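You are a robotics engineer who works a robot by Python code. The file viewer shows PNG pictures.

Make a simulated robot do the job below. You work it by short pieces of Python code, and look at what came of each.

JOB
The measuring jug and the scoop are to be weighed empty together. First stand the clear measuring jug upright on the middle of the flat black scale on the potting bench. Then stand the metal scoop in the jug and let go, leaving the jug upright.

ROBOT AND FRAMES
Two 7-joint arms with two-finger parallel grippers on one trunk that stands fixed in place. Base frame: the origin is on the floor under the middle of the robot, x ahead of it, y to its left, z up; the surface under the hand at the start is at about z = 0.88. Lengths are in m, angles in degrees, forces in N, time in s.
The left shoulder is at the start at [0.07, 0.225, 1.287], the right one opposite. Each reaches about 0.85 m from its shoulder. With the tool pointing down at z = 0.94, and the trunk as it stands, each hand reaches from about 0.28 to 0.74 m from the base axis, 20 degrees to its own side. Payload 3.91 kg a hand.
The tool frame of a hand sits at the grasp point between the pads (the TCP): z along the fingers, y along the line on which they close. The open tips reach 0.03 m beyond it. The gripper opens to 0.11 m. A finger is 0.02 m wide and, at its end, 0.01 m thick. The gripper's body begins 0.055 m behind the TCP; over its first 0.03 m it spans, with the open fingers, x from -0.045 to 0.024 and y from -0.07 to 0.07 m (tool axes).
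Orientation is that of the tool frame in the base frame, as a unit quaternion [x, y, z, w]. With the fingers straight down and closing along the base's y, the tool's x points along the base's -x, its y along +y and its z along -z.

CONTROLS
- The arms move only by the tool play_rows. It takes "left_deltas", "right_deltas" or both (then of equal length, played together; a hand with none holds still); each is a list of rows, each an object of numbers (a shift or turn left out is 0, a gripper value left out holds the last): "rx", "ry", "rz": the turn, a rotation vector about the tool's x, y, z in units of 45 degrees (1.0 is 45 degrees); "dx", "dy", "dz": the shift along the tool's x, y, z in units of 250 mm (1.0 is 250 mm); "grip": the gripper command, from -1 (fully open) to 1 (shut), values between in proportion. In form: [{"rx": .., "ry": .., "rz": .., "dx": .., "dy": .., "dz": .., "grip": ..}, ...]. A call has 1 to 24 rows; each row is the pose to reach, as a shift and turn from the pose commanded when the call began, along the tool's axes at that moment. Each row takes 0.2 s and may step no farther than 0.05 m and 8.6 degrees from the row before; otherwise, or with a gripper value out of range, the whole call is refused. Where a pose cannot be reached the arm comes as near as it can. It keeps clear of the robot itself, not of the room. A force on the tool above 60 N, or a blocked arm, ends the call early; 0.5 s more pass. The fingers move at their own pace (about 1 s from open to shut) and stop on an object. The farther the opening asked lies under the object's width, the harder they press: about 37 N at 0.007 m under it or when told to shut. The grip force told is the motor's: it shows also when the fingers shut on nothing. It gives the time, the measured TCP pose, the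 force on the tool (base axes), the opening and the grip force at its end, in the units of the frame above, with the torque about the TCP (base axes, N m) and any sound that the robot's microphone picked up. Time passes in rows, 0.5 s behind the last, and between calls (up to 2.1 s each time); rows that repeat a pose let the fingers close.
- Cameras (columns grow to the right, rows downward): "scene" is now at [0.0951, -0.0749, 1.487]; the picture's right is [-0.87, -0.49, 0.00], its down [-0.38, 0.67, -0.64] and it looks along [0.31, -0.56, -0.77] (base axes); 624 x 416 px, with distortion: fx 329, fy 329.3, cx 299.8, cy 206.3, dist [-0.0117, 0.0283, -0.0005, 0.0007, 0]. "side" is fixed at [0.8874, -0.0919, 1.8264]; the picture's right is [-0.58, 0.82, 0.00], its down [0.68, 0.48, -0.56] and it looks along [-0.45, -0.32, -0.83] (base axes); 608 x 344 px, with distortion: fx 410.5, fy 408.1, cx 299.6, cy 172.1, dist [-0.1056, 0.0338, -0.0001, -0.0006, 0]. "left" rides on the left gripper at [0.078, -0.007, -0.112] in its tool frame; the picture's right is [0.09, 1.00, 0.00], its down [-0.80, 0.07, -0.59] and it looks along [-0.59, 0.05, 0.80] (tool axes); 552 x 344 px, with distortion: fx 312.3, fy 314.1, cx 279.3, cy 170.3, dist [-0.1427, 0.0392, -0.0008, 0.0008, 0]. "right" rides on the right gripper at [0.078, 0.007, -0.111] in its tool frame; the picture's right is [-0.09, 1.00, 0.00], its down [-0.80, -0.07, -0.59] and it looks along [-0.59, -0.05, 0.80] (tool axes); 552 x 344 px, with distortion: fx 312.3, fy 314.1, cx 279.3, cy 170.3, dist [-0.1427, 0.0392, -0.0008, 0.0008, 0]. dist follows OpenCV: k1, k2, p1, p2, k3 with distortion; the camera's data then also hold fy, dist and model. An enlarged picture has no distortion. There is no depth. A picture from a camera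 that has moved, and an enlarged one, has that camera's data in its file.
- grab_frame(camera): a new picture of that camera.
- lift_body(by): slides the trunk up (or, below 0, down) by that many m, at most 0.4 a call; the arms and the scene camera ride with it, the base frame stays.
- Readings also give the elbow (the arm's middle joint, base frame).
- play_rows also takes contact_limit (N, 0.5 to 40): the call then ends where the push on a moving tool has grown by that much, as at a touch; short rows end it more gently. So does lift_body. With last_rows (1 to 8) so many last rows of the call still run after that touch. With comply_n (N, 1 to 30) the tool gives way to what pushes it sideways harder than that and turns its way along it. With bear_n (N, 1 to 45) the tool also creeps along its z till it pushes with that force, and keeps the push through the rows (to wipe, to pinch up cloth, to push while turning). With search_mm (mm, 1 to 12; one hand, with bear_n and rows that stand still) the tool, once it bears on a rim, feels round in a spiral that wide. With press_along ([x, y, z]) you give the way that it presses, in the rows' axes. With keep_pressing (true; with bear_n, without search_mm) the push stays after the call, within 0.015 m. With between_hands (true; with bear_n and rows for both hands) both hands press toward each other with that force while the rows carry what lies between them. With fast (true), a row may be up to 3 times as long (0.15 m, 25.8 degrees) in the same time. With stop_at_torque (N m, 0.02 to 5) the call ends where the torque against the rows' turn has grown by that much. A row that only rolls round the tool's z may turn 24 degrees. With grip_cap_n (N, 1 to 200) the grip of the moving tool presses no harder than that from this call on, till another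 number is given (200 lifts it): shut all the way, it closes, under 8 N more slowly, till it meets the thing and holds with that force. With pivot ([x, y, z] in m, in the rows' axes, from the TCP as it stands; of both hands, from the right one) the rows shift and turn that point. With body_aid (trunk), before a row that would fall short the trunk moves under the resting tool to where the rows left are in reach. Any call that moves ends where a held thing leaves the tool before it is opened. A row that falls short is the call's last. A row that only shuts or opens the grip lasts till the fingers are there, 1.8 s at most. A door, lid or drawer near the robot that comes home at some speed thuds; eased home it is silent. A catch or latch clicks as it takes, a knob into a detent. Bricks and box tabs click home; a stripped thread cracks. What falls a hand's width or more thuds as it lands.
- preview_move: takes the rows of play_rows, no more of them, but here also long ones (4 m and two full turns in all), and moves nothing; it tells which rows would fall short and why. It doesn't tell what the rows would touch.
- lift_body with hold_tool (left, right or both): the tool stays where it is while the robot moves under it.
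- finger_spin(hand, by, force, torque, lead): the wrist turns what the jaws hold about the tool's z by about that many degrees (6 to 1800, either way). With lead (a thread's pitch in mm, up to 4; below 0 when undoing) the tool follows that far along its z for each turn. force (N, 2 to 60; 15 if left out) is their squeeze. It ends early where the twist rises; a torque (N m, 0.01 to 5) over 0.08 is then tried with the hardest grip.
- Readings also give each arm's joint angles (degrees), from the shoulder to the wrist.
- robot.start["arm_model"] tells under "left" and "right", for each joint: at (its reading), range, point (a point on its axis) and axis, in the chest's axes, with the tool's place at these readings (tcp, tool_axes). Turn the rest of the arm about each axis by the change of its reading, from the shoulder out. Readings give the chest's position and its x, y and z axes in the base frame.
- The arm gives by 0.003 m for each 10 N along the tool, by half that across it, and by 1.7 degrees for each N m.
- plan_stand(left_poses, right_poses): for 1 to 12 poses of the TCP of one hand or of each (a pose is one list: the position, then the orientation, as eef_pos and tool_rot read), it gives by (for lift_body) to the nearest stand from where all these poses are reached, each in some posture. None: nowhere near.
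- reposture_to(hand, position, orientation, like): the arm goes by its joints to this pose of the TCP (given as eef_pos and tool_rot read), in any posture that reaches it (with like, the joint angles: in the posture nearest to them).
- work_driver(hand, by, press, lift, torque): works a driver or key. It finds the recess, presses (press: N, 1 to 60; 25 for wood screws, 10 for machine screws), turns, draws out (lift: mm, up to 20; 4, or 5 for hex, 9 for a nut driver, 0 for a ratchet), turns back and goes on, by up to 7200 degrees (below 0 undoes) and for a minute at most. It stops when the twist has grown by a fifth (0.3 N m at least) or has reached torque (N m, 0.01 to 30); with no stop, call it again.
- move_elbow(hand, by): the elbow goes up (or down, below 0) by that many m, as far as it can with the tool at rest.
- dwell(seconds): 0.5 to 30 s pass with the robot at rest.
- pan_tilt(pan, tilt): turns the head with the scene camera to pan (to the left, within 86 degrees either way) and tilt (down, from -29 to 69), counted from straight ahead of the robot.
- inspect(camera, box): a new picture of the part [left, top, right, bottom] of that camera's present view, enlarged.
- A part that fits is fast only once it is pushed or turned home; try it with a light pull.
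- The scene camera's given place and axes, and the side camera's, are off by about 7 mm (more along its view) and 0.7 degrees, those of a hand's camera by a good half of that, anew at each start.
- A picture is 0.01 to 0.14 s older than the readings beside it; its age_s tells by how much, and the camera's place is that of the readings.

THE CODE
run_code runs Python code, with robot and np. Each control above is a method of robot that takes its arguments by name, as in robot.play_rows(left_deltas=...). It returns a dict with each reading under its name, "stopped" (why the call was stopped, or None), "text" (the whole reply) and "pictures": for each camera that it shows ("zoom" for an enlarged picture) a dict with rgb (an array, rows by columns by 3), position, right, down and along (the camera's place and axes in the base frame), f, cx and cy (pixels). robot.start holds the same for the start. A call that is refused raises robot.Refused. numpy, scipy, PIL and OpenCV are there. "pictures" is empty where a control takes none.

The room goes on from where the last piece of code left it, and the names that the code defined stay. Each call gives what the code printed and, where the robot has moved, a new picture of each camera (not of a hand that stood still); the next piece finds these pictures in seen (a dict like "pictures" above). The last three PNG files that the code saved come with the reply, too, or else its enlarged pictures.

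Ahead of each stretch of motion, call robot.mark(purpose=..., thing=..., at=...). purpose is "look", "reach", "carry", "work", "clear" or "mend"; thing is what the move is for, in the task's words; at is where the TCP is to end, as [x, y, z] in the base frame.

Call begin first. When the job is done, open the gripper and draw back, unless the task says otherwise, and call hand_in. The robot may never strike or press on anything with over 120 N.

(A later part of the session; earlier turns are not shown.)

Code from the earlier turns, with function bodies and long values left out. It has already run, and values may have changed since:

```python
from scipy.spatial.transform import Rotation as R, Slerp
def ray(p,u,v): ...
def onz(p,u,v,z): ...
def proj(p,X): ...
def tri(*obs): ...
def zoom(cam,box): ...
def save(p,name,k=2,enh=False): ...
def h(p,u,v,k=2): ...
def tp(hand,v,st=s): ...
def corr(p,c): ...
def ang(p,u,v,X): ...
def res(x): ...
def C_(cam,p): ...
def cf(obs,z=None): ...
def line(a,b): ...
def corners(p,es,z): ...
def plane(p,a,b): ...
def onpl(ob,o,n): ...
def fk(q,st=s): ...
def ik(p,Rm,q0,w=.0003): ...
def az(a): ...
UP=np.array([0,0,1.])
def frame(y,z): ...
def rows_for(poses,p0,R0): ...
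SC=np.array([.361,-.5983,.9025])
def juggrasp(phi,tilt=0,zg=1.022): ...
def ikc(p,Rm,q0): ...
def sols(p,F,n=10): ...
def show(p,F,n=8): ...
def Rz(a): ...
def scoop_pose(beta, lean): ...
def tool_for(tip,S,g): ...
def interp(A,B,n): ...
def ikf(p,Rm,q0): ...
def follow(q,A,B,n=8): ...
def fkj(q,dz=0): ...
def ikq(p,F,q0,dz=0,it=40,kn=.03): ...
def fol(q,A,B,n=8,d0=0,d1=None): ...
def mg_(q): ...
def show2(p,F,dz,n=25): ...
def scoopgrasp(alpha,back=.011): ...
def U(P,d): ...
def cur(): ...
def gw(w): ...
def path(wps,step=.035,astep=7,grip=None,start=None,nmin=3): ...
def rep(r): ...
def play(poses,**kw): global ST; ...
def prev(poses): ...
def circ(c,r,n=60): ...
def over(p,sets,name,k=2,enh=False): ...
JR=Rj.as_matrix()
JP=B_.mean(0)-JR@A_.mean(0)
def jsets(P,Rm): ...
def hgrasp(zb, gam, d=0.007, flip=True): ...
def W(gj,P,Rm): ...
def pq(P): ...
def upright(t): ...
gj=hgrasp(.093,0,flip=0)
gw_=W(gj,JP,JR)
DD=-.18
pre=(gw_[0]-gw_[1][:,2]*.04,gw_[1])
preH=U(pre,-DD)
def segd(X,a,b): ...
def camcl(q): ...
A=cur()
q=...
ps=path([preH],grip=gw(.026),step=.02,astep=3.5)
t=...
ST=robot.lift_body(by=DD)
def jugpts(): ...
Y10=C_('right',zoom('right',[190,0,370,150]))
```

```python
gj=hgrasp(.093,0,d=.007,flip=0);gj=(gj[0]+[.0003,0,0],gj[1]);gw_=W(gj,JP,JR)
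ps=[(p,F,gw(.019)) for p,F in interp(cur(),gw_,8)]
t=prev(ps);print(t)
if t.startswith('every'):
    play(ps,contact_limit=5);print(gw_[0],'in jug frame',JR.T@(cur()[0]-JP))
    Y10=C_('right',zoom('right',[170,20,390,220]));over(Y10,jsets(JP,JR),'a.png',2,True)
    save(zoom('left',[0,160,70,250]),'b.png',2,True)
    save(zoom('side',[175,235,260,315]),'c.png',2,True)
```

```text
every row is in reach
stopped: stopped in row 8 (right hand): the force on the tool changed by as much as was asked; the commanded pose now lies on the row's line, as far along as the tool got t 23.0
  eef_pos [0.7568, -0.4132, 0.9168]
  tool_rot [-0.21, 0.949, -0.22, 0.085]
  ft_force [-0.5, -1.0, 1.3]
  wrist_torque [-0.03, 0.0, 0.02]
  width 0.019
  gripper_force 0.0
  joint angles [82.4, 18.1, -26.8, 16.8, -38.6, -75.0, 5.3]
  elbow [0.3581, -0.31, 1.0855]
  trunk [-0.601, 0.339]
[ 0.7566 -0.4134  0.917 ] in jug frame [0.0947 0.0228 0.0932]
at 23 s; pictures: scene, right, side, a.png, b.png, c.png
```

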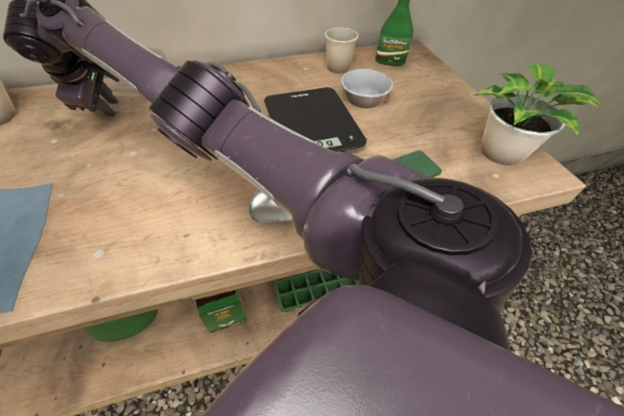

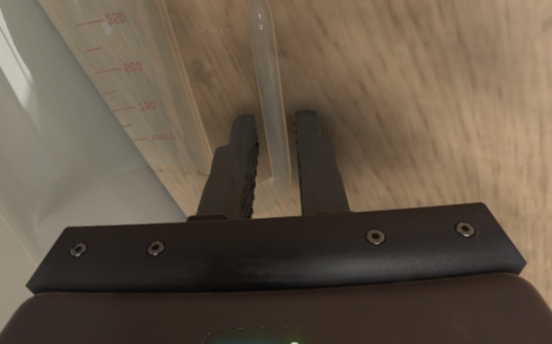

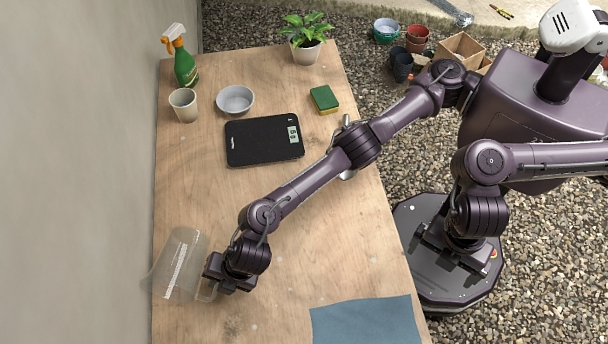

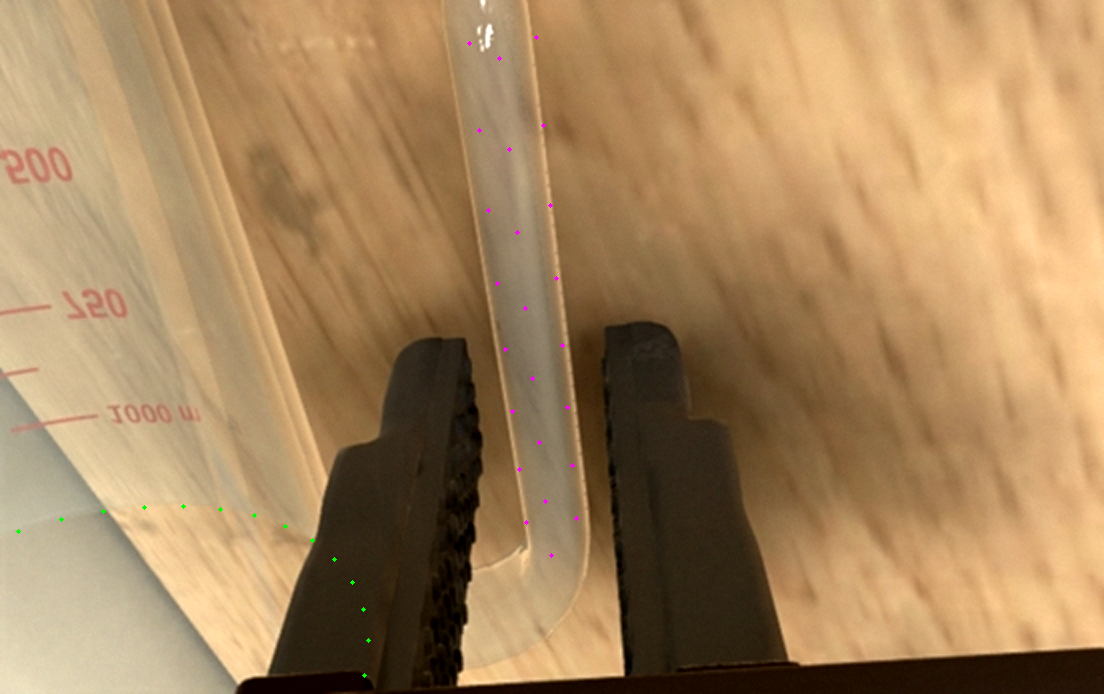

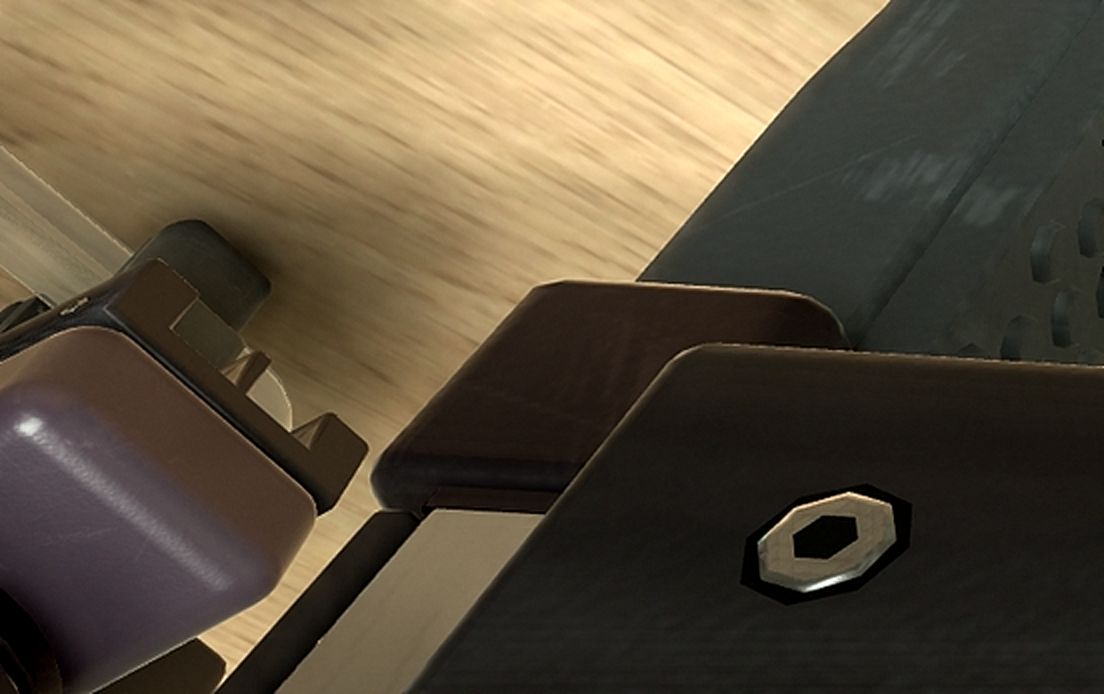

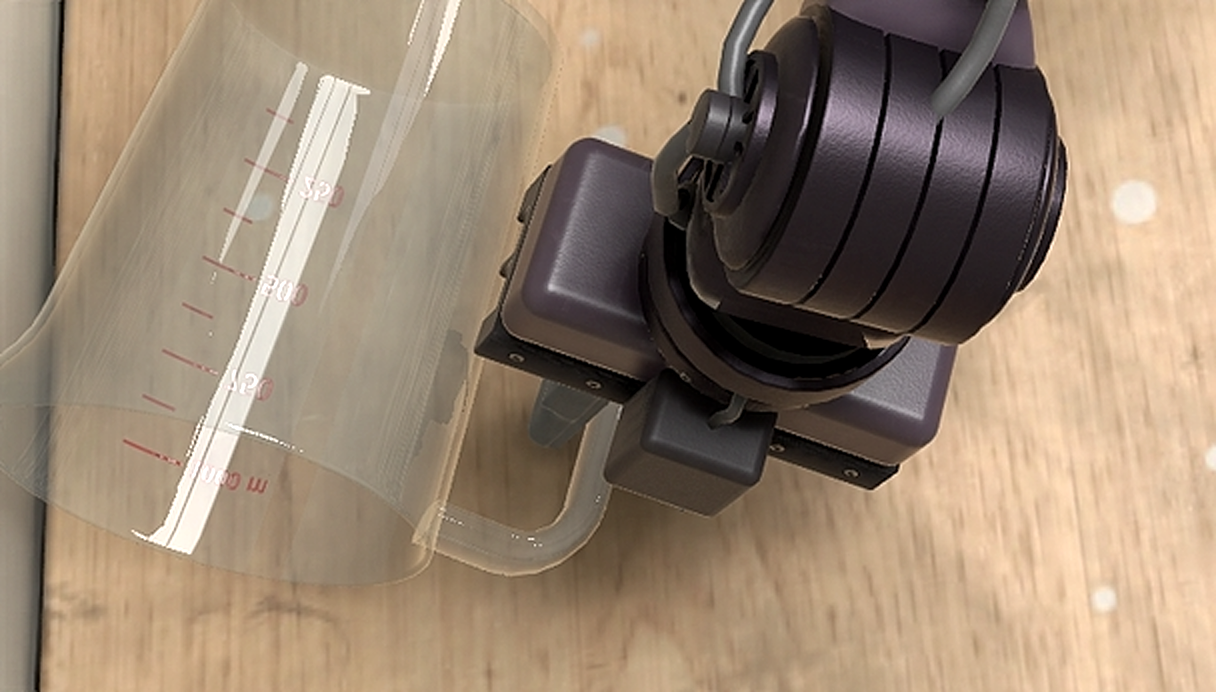

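```python
play([(*cur(),1.0)],grip_cap_n=200)
Y10=C_('right',zoom('right',[120,0,420,230]));over(Y10,jsets(JP,JR),'a.png',2,True)
Y11=C_('side',zoom('side',[125,215,240,315]));over(Y11,jsets(JP,JR),'b.png',2,True)
```

```text
stopped: None t 23.8
  eef_pos [0.7572, -0.413, 0.9167]
  tool_rot [-0.211, 0.949, -0.218, 0.083]
  ft_force [1.4, -1.0, 1.8]
  wrist_torque [0.01, 0.1, 0.02]
  width 0.009
  gripper_force 36.8
  joint angles [82.6, 17.9, -26.8, 16.2, -38.2, -75.0, 4.8]
  elbow [0.3594, -0.3071, 1.0868]
  trunk [-0.601, 0.339]
at 24 s; pictures: scene, right, side, a.png, b.png
```

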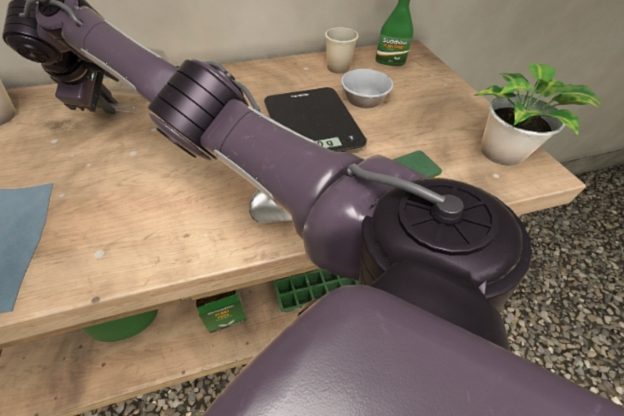

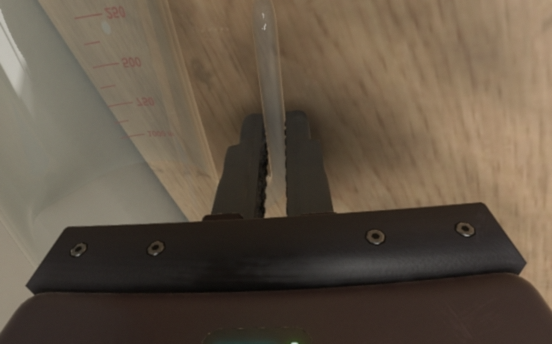

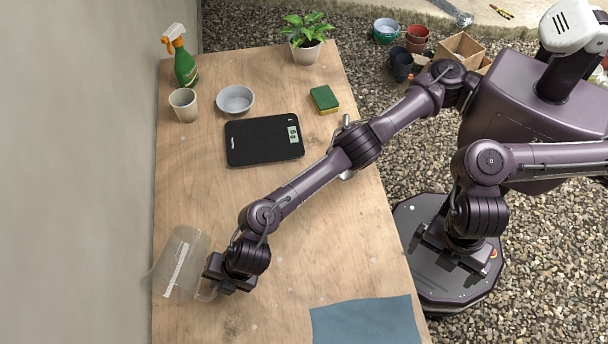

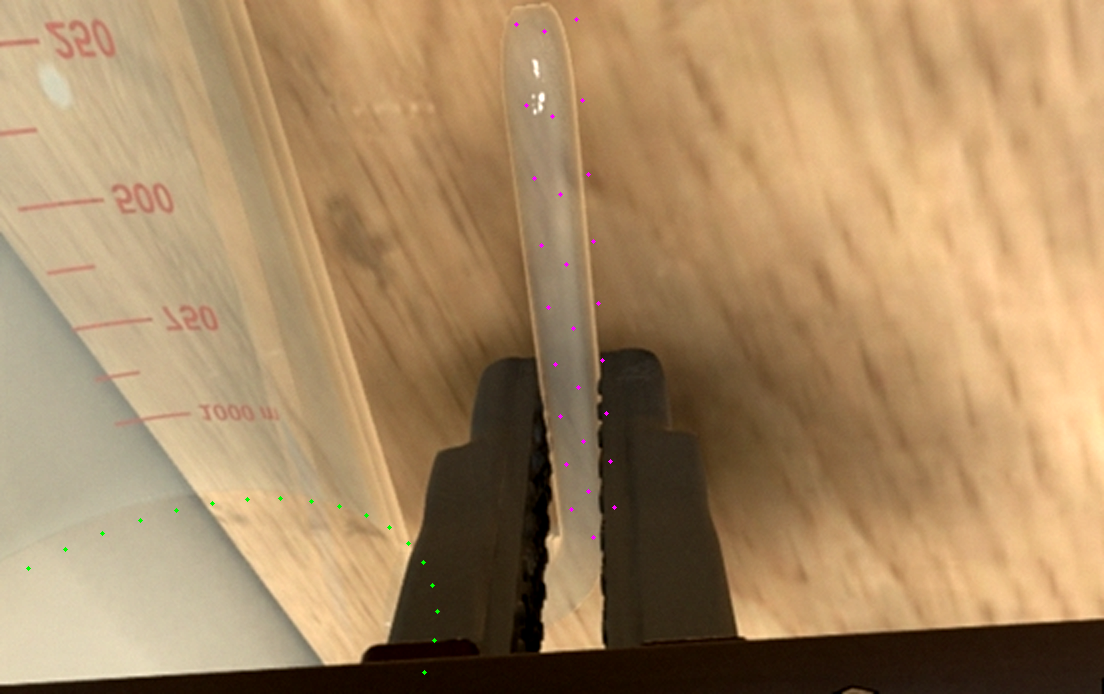

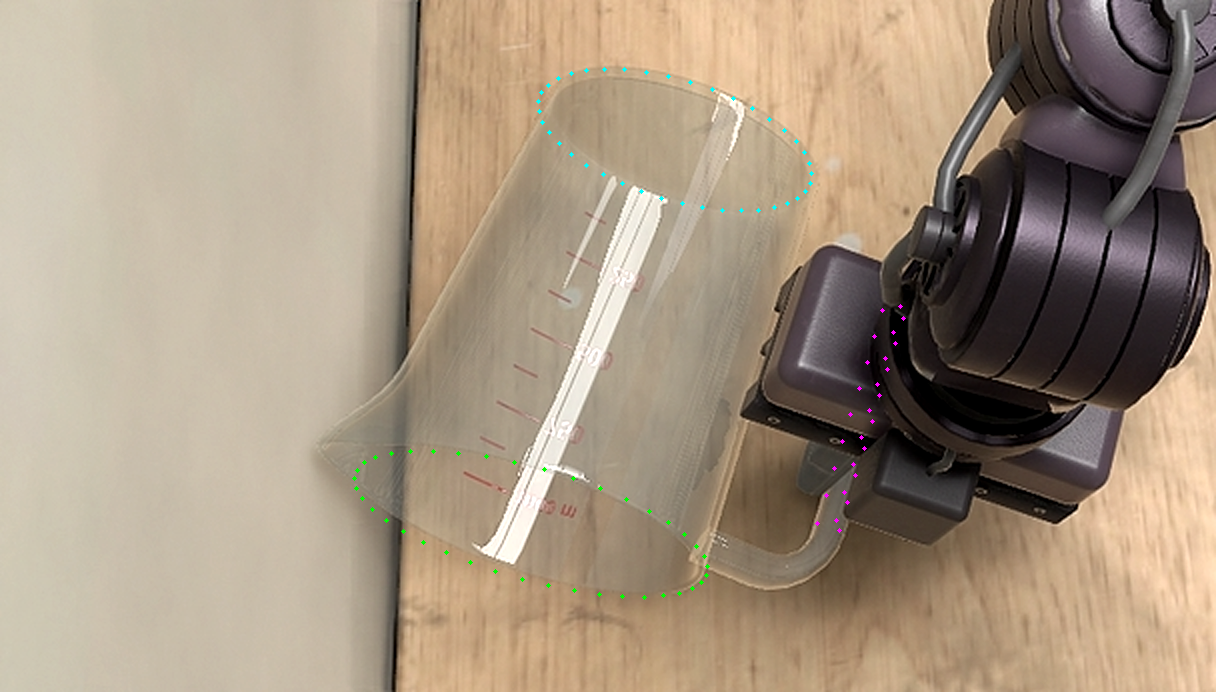

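```python
G=cur();before=Y10['rgb'].copy()
tg=(G[0]+np.array([-.03,.018,.028]),G[1])
ps=path([tg],step=.009,grip=1.0);t=prev(ps);print(len(ps),t)
if t.startswith('every'):
    robot.mark(purpose='mend',thing='clear measuring jug',at=W(gj,SC,upright(-62))[0].tolist())
    play(ps)
    Y10=C_('right',zoom('right',[120,0,420,230]));save(np.vstack([before,Y10['rgb']]),'a.png',1.5,True)
    Y11=C_('side',zoom('side',[130,200,255,310]));save(Y11,'b.png',2,True)
```

```text
7 every row is in reach
stopped: None t 26.1
  eef_pos [0.727, -0.3947, 0.9443]
  tool_rot [-0.211, 0.949, -0.216, 0.085]
  ft_force [0.6, 0.9, -1.6]
  wrist_torque [0.16, 0.04, 0.03]
  width 0.009
  gripper_force 37.2
  joint angles [76.5, 20.5, -16.5, 32.9, -61.3, -87.3, 24.4]
  elbow [0.3523, -0.3238, 1.0596]
  trunk [-0.601, 0.339]
at 26 s; pictures: scene, right, side, a.png, b.png
```

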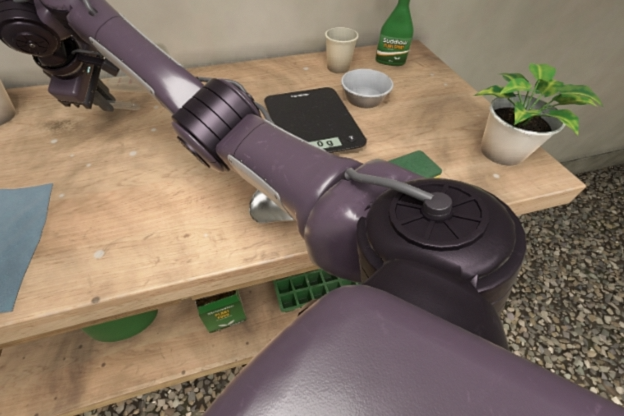

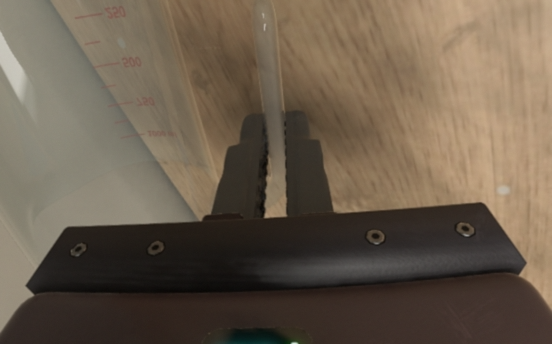

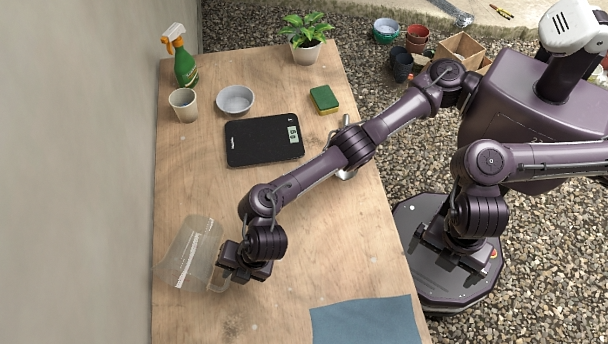

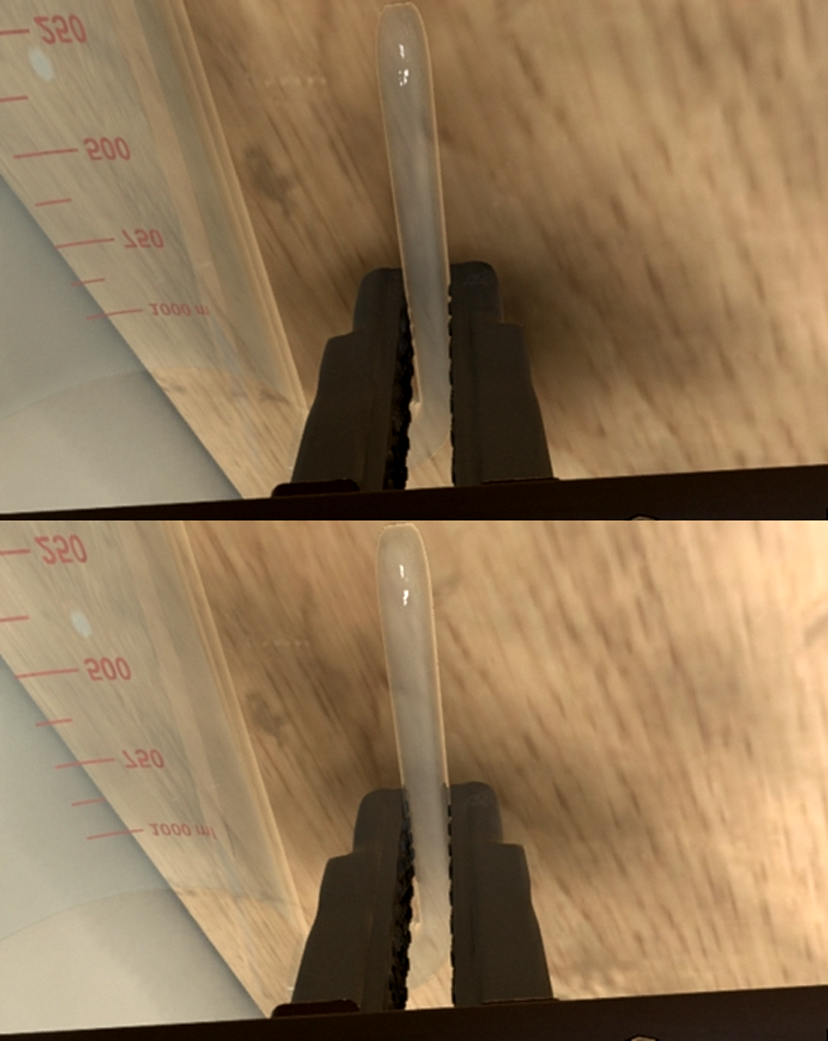

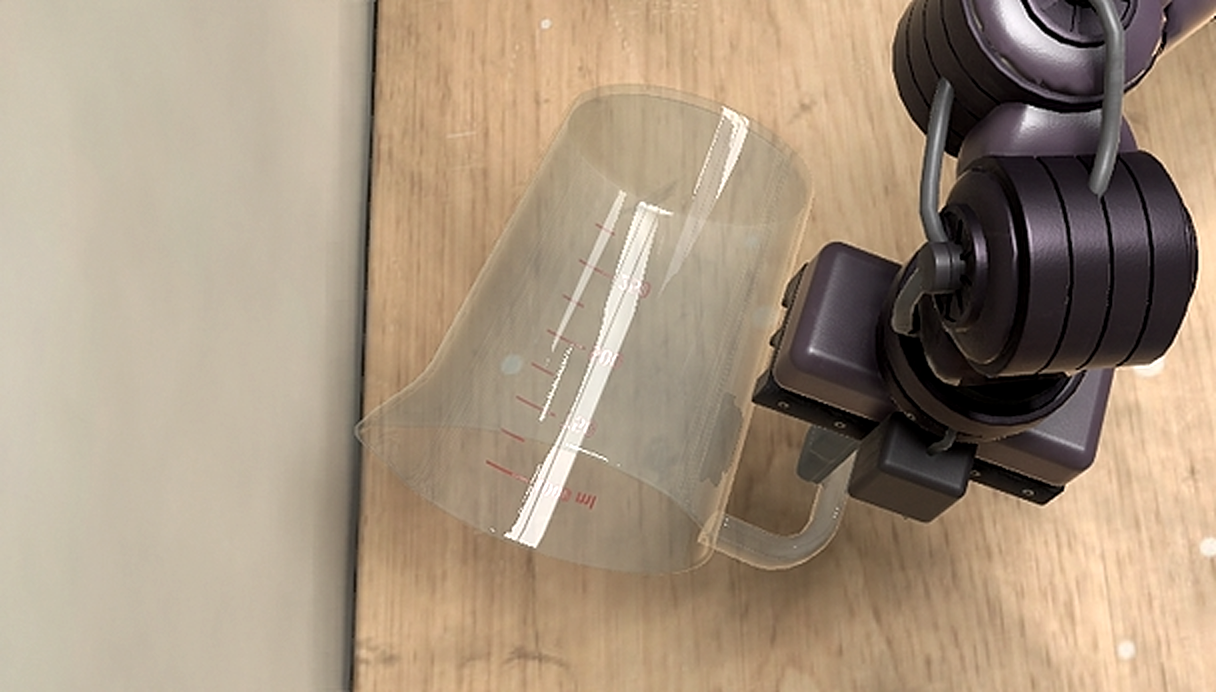

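```python
q=np.array(ST['right_joint angles'])
def jug_of(P,gj): Rm=P[1]@gj[1].T;return P[0]-Rm@gj[0],Rm
JPTS=np.vstack([circ(UP*.144,.06,16),circ(UP*0,.05,16),[[-.072,0,.144],[.098,0,.03]]])
def carry(A,t,n=20,hz=.03):
    j0=jug_of(A,gj);j1=(SC+UP*hz,upright(t));sl=Slerp([0,1],R.from_matrix([j0[1],j1[1]]));c=np.array([0,0,.07])
    c0=j0[0]+j0[1]@c;c1=j1[0]+j1[1]@c;out=[]
    w=np.minimum(1,np.minimum(np.arange(1,n+1),np.arange(n,0,-1))/4);us=np.cumsum(w)/w.sum()
    for u in us:
        u=min(u,1);Rm=sl(min(1,u*1.08)).as_matrix();cc=c0+(c1-c0)*u;cc[2]=c0[2]+(c1[2]-c0[2])*u**1.5
        out.append((*W(gj,cc-Rm@c,Rm),1.0))
    return out
for lift in (.18,.26):
  for t in (-50,-60,-70,-80):
    A=U(cur(),lift);ps=carry(A,t)
    qq=q.copy();ms=0;me=0
    for p,F,_ in ps:
        q1,e=ikq(p,F,qq,DD+lift);ms=max(ms,np.abs(q1-qq).max());me=max(me,e);qq=q1
    r=robot.preview_move(right_deltas=rows_for([U(p,-lift) for p in ps+[W(gj,SC,upright(t))]],*cur()))
    print(lift,t,np.round(qq),round(ms),round(me,4),r['text'][:200])
print(r.keys())
```

```text
0.18 -50 [-23.  54. -20. 111.  80. -34.  28.] 28 0.0003 every row is in reach
0.18 -60 [  86.   75. -146.  105.   83.  -78.   64.] 34 0.051 right hand would fall short: row 15, 16, 17, 18, 19, 20, 21 (row 15: joint 3, 5 at its end (1 is at the shoulder); short by 0.007 m and 2.0 degrees; another posture of the arm reaches the last pose; w
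0.18 -70 [  90.   75. -132.  107.  -15. -104.  146.] 21 0.0002 every row is in reach
0.18 -80 [  64.   74. -101.   99.  -10. -108.  136.] 11 0.0001 every row is in reach
0.26 -50 [-15.  49. -33.  96.  81. -29.  38.] 25 0.0002 every row is in reach
0.26 -60 [  71.   58. -146.   86.   83.  -90.   80.] 34 0.0409 right hand would fall short: row 16, 17, 18, 19, 20, 21 (row 16: joint 3, 5 at its end (1 is at the shoulder); short by 0.026 m and 7.0 degrees; another posture of the arm reaches the last pose; with 
0.26 -70 [  79.   62. -140.   94.   19. -103.  132.] 21 0.0002 every row is in reach
0.26 -80 [  61.   64. -112.   87.    7. -105.  132.] 12 0.0001 every row is in reach
dict_keys(['stopped', 'text', 'every row is in reach', 'pictures'])
at 26 s; pictures: scene, side
```

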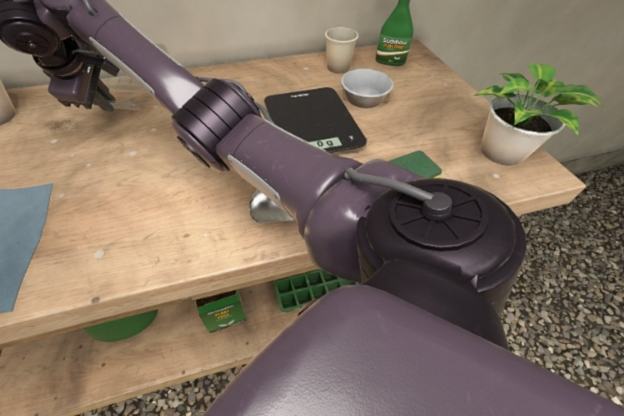

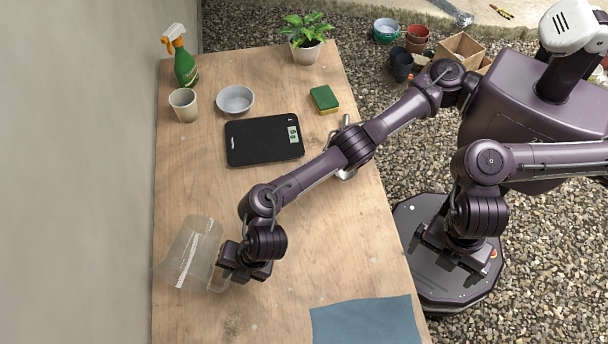

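```python
ST=robot.lift_body(by=.20);rep(ST);D=.02
q=np.array(ST['right_joint angles'])
for t in (-76,-82,-88):
    ps=carry(cur(),t,n=22);pl=W(gj,SC,upright(t));ret=(pl[0]-pl[1][:,2]*.04+UP*.01,pl[1])
    qq=q.copy();ms=0;me=0;mm=99;wl=9;zm=9
    for p,F,_ in ps:
        q1,e=ikq(p,F,qq,D);ms=max(ms,np.abs(q1-qq).max());me=max(me,e);qq=q1;mm=min(mm,mg_(qq))
        jp,jr=jug_of((p,F),gj);X=JPTS@jr.T+jp;wl=min(wl,((1.404-X[:,0]+X[:,1])/1.414).min());zm=min(zm,X[:,2].min())
    q2=ikq(*pl,qq,D)[0];q3=ikq(*ret,q2,D)[0]
    print(t,np.round(qq),round(ms),round(me,4),round(mm),round(wl,3),round(zm,3),np.round(q2),np.round(q3),prev(ps+[pl,ret])[:200])
print(np.round(fkj(q2,D)[2],3))
```

```text
stopped: None t 29.1
  eef_pos [0.7276, -0.396, 1.1423]
  tool_rot [-0.211, 0.949, -0.219, 0.084]
  ft_force [-0.3, 0.0, -1.9]
  wrist_torque [0.17, 0.0, 0.02]
  width 0.009
  gripper_force 37.2
  joint angles [77.2, 20.5, -17.3, 32.2, -62.4, -86.7, 25.7]
  elbow [0.3486, -0.3246, 1.2622]
  trunk [-0.801, 0.139]
-76 [  73.   72. -116.  100.   -6. -106.  139.] 12 0.0001 9 0.035 0.932 [  69.   69. -116.   95.   -3. -105.  140.] [  68.   68. -115.  101.   -3. -111.  138.] every row is in reach
-82 [  61.   71. -101.   95.   -5. -108.  134.] 10 0.0002 7 0.035 0.932 [  59.   67. -102.   90.   -3. -107.  135.] [  58.   66. -101.   96.   -3. -113.  134.] every row is in reach
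-88 [  54.   68.  -90.   90.   -3. -110.  129.] 9 0.0002 5 0.035 0.932 [  52.   65.  -91.   85.   -2. -109.  131.] [  53.   64.  -93.   90.   -0. -114.  129.] every row is in reach
[[ 0.07  -0.155  1.307]
 [ 0.07  -0.225  1.307]
 [ 0.1   -0.306  1.283]
 [ 0.184 -0.488  1.217]
 [ 0.395 -0.408  1.042]
 [ 0.448 -0.382  0.995]
 [ 0.45  -0.437  0.995]]
at 29 s; pictures: scene, right, left, side
```

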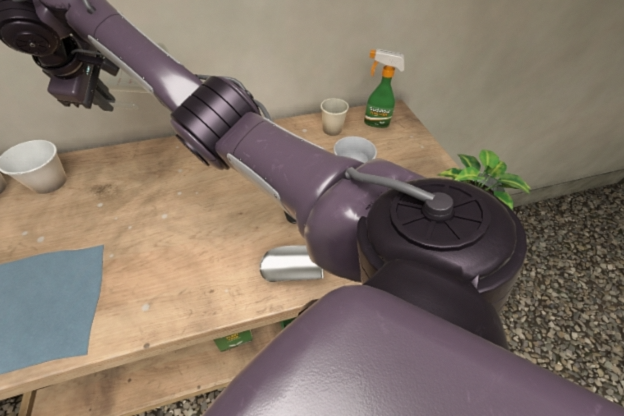

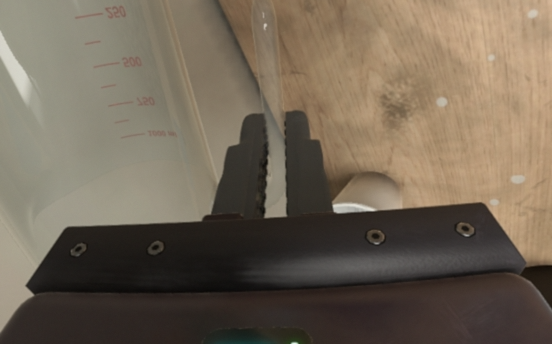

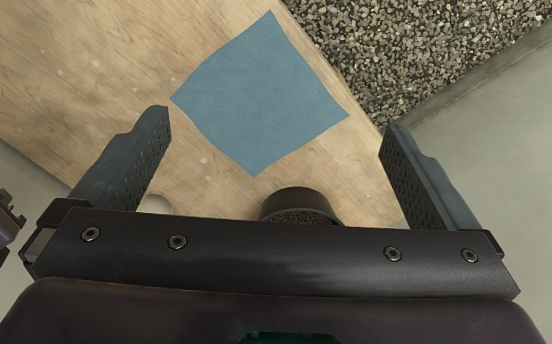

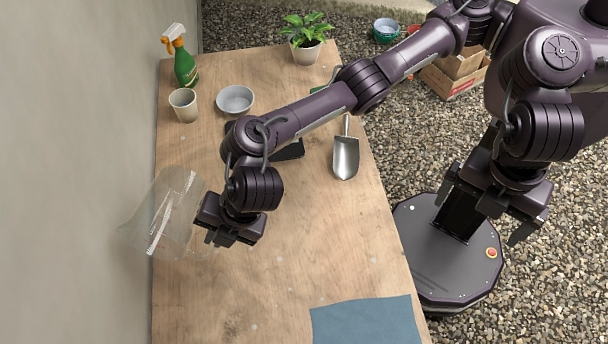

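```python
TT=-78;ps=carry(cur(),TT,n=24);t=prev(ps);print(t)
if t.startswith('every'):
    robot.mark(purpose='carry',thing='clear measuring jug',at=W(gj,SC,upright(TT))[0].tolist())
    play(ps);print(ps[-1][0])
    def jugpts(): return [circ(UP*.144,.0586,30),circ(UP*.002,.049,30)]
    js=jsets(*jug_of(cur(),gj))+[(np.array([SC]),(255,0,0))]
    za=C_('side',zoom('side',[200,75,320,180]));over(za,js,'a.png')
    zb=C_('scene',zoom('scene',[215,90,375,225]));over(zb,js,'b.png')
    Y10=C_('right',zoom('right',[120,0,420,230]));save(np.vstack([before,Y10['rgb']]),'c.png',1.5,True)
```

```text
every row is in reach
stopped: None t 34.9
  eef_pos [0.4506, -0.5545, 1.027]
  tool_rot [0.445, 0.55, -0.443, 0.55]
  ft_force [-1.4, -0.1, -2.3]
  wrist_torque [0.05, -0.11, 0.03]
  width 0.009
  gripper_force 37.1
  joint angles [68.9, 72.7, -109.8, 99.9, -7.4, -107.1, 137.8]
  elbow [0.1698, -0.5059, 1.2577]
  trunk [-0.801, 0.139]
[ 0.4487 -0.5562  1.0255]
at 35 s; pictures: scene, right, side, a.png, b.png, c.png
```

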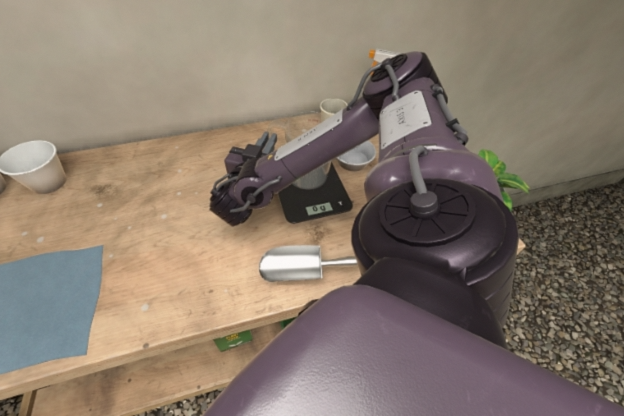

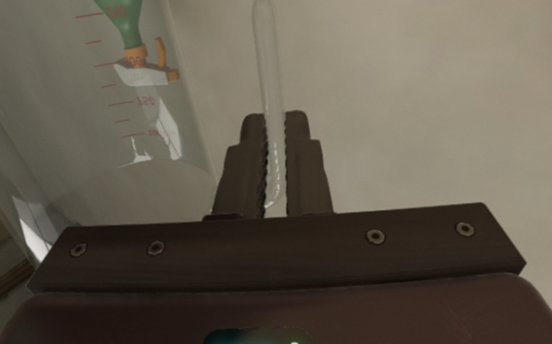

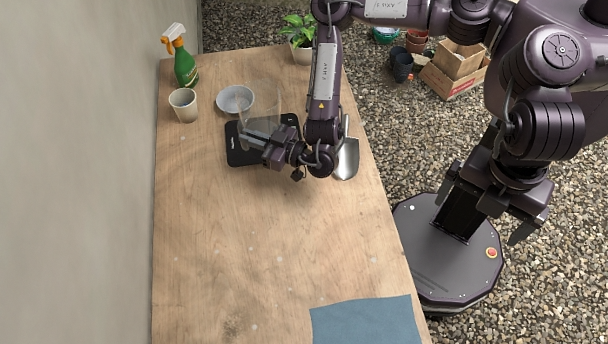

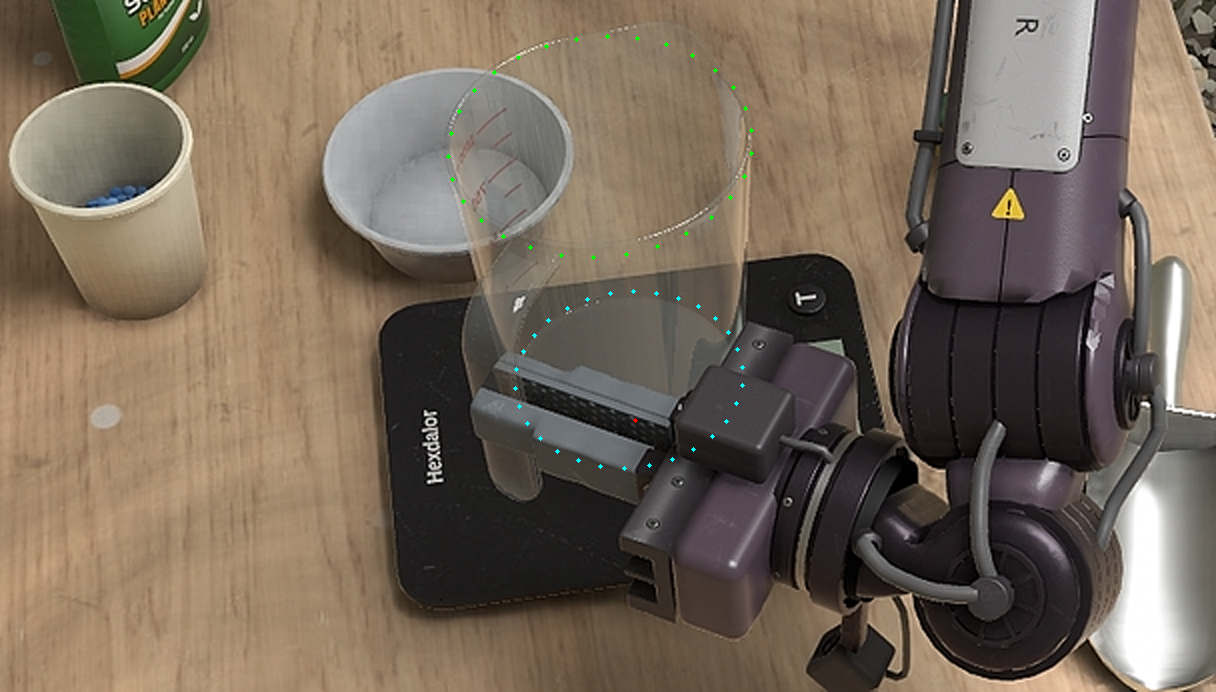

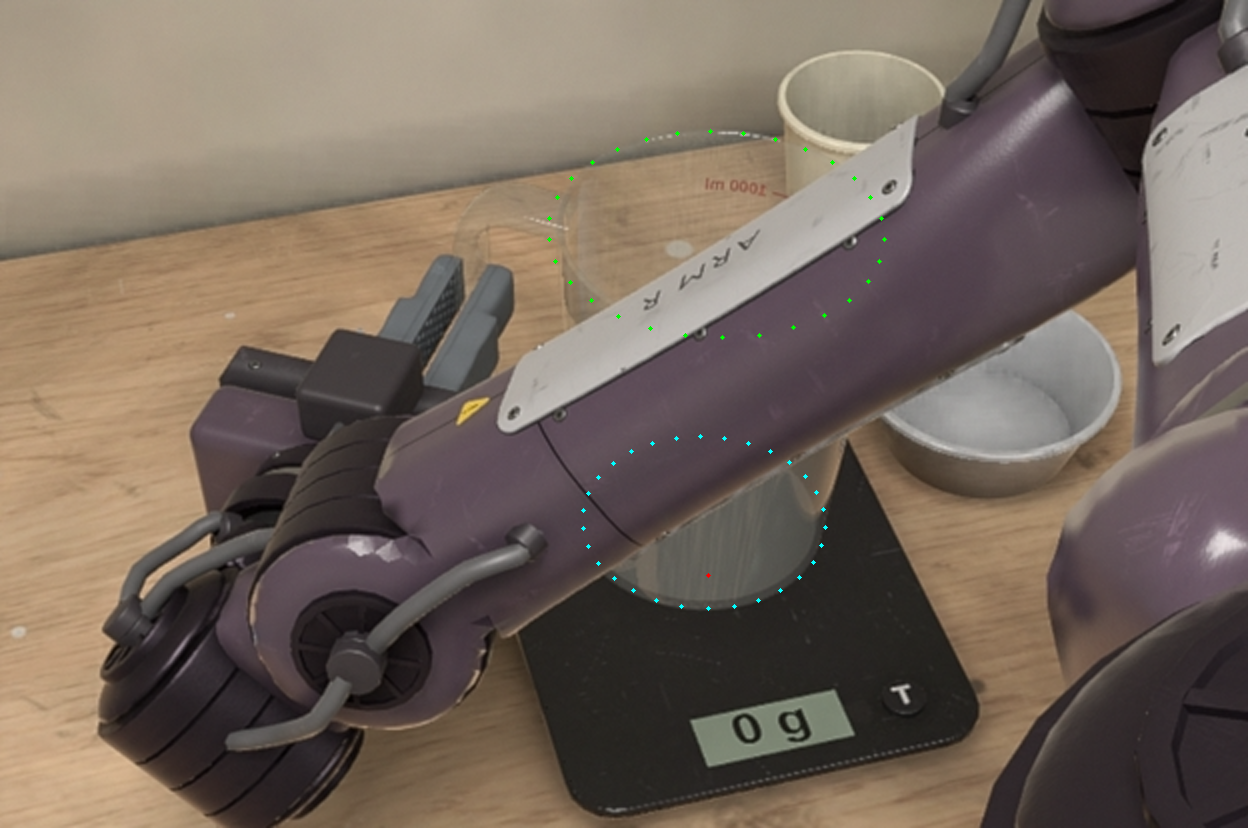

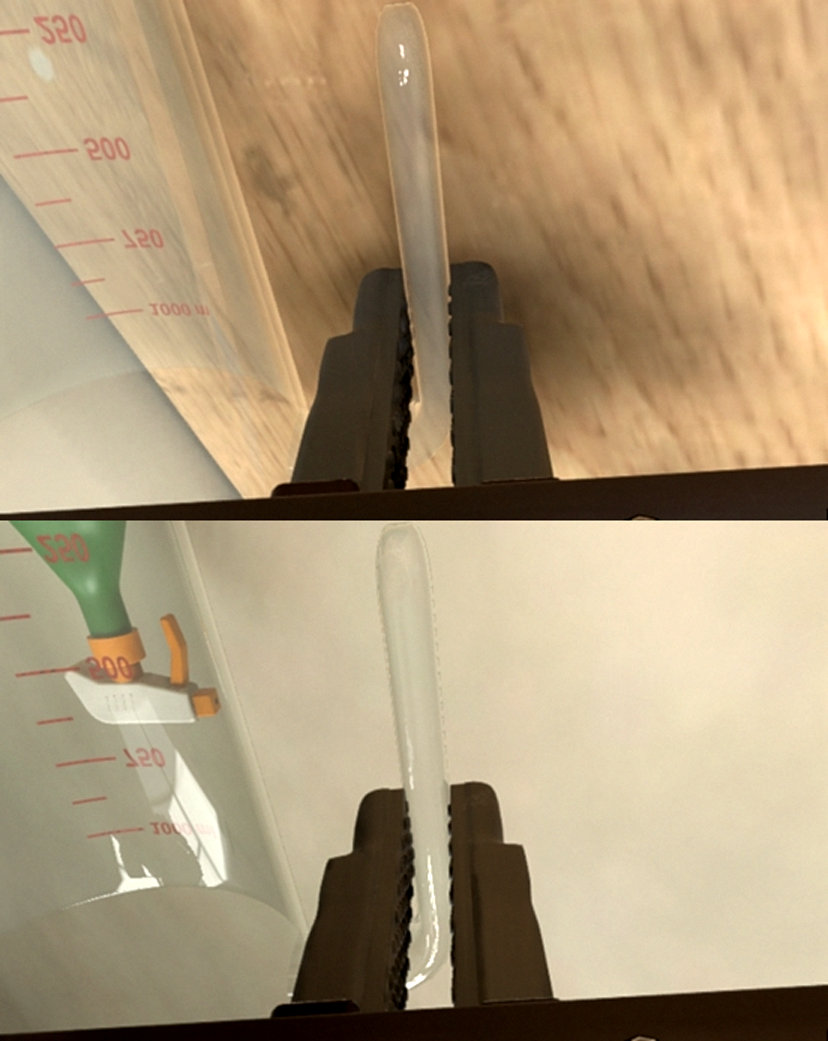

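```python
Ry=R.from_euler('y',1.6,degrees=True).as_matrix();gj=(gj[0]+[.0008,0,0],Ry@gj[1])
over(za,jsets(*jug_of(cur(),gj)),'c.png')
pl=W(gj,SC,upright(TT))
ps=[(p,F,1.0) for p,F in interp(cur(),U(pl,.007),5)+interp(U(pl,.007),U(pl,-.004),7)]
t=prev(ps);print(t)
if t.startswith('every'):
    play(ps,contact_limit=3);print(pl[0],jug_of(cur(),gj))
    js=jsets(SC,upright(TT))+[(np.array([SC]),(255,0,0))]
    za=C_('side',zoom('side',[200,75,340,195]));over(za,js,'a.png')
    zb=C_('scene',zoom('scene',[215,90,375,225]));over(zb,js,'b.png')
```

```text
every row is in reach
stopped: stopped in row 12 (right hand): the force on the tool changed by as much as was asked; the commanded pose now lies on the row's line, as far along as the tool got t 38.1
  eef_pos [0.4492, -0.5561, 0.9913]
  tool_rot [0.435, 0.554, -0.454, 0.545]
  ft_force [-0.2, 0.1, -1.1]
  wrist_torque [0.0, -0.11, 0.04]
  width 0.009
  gripper_force 37.5
  joint angles [64.8, 68.4, -110.5, 94.2, -5.3, -106.4, 138.4]
  elbow [0.1827, -0.4969, 1.2454]
  trunk [-0.8, 0.14]
[ 0.4494 -0.556   0.9955] (array([ 0.3609, -0.5992,  0.8986]), array([[ 0.9779, -0.209 , -0.0005],
       [ 0.209 ,  0.9779,  0.0071],
       [-0.001 , -0.007 ,  1.    ]]))
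at 38 s; pictures: scene, right, side, c.png, a.png, b.png
```

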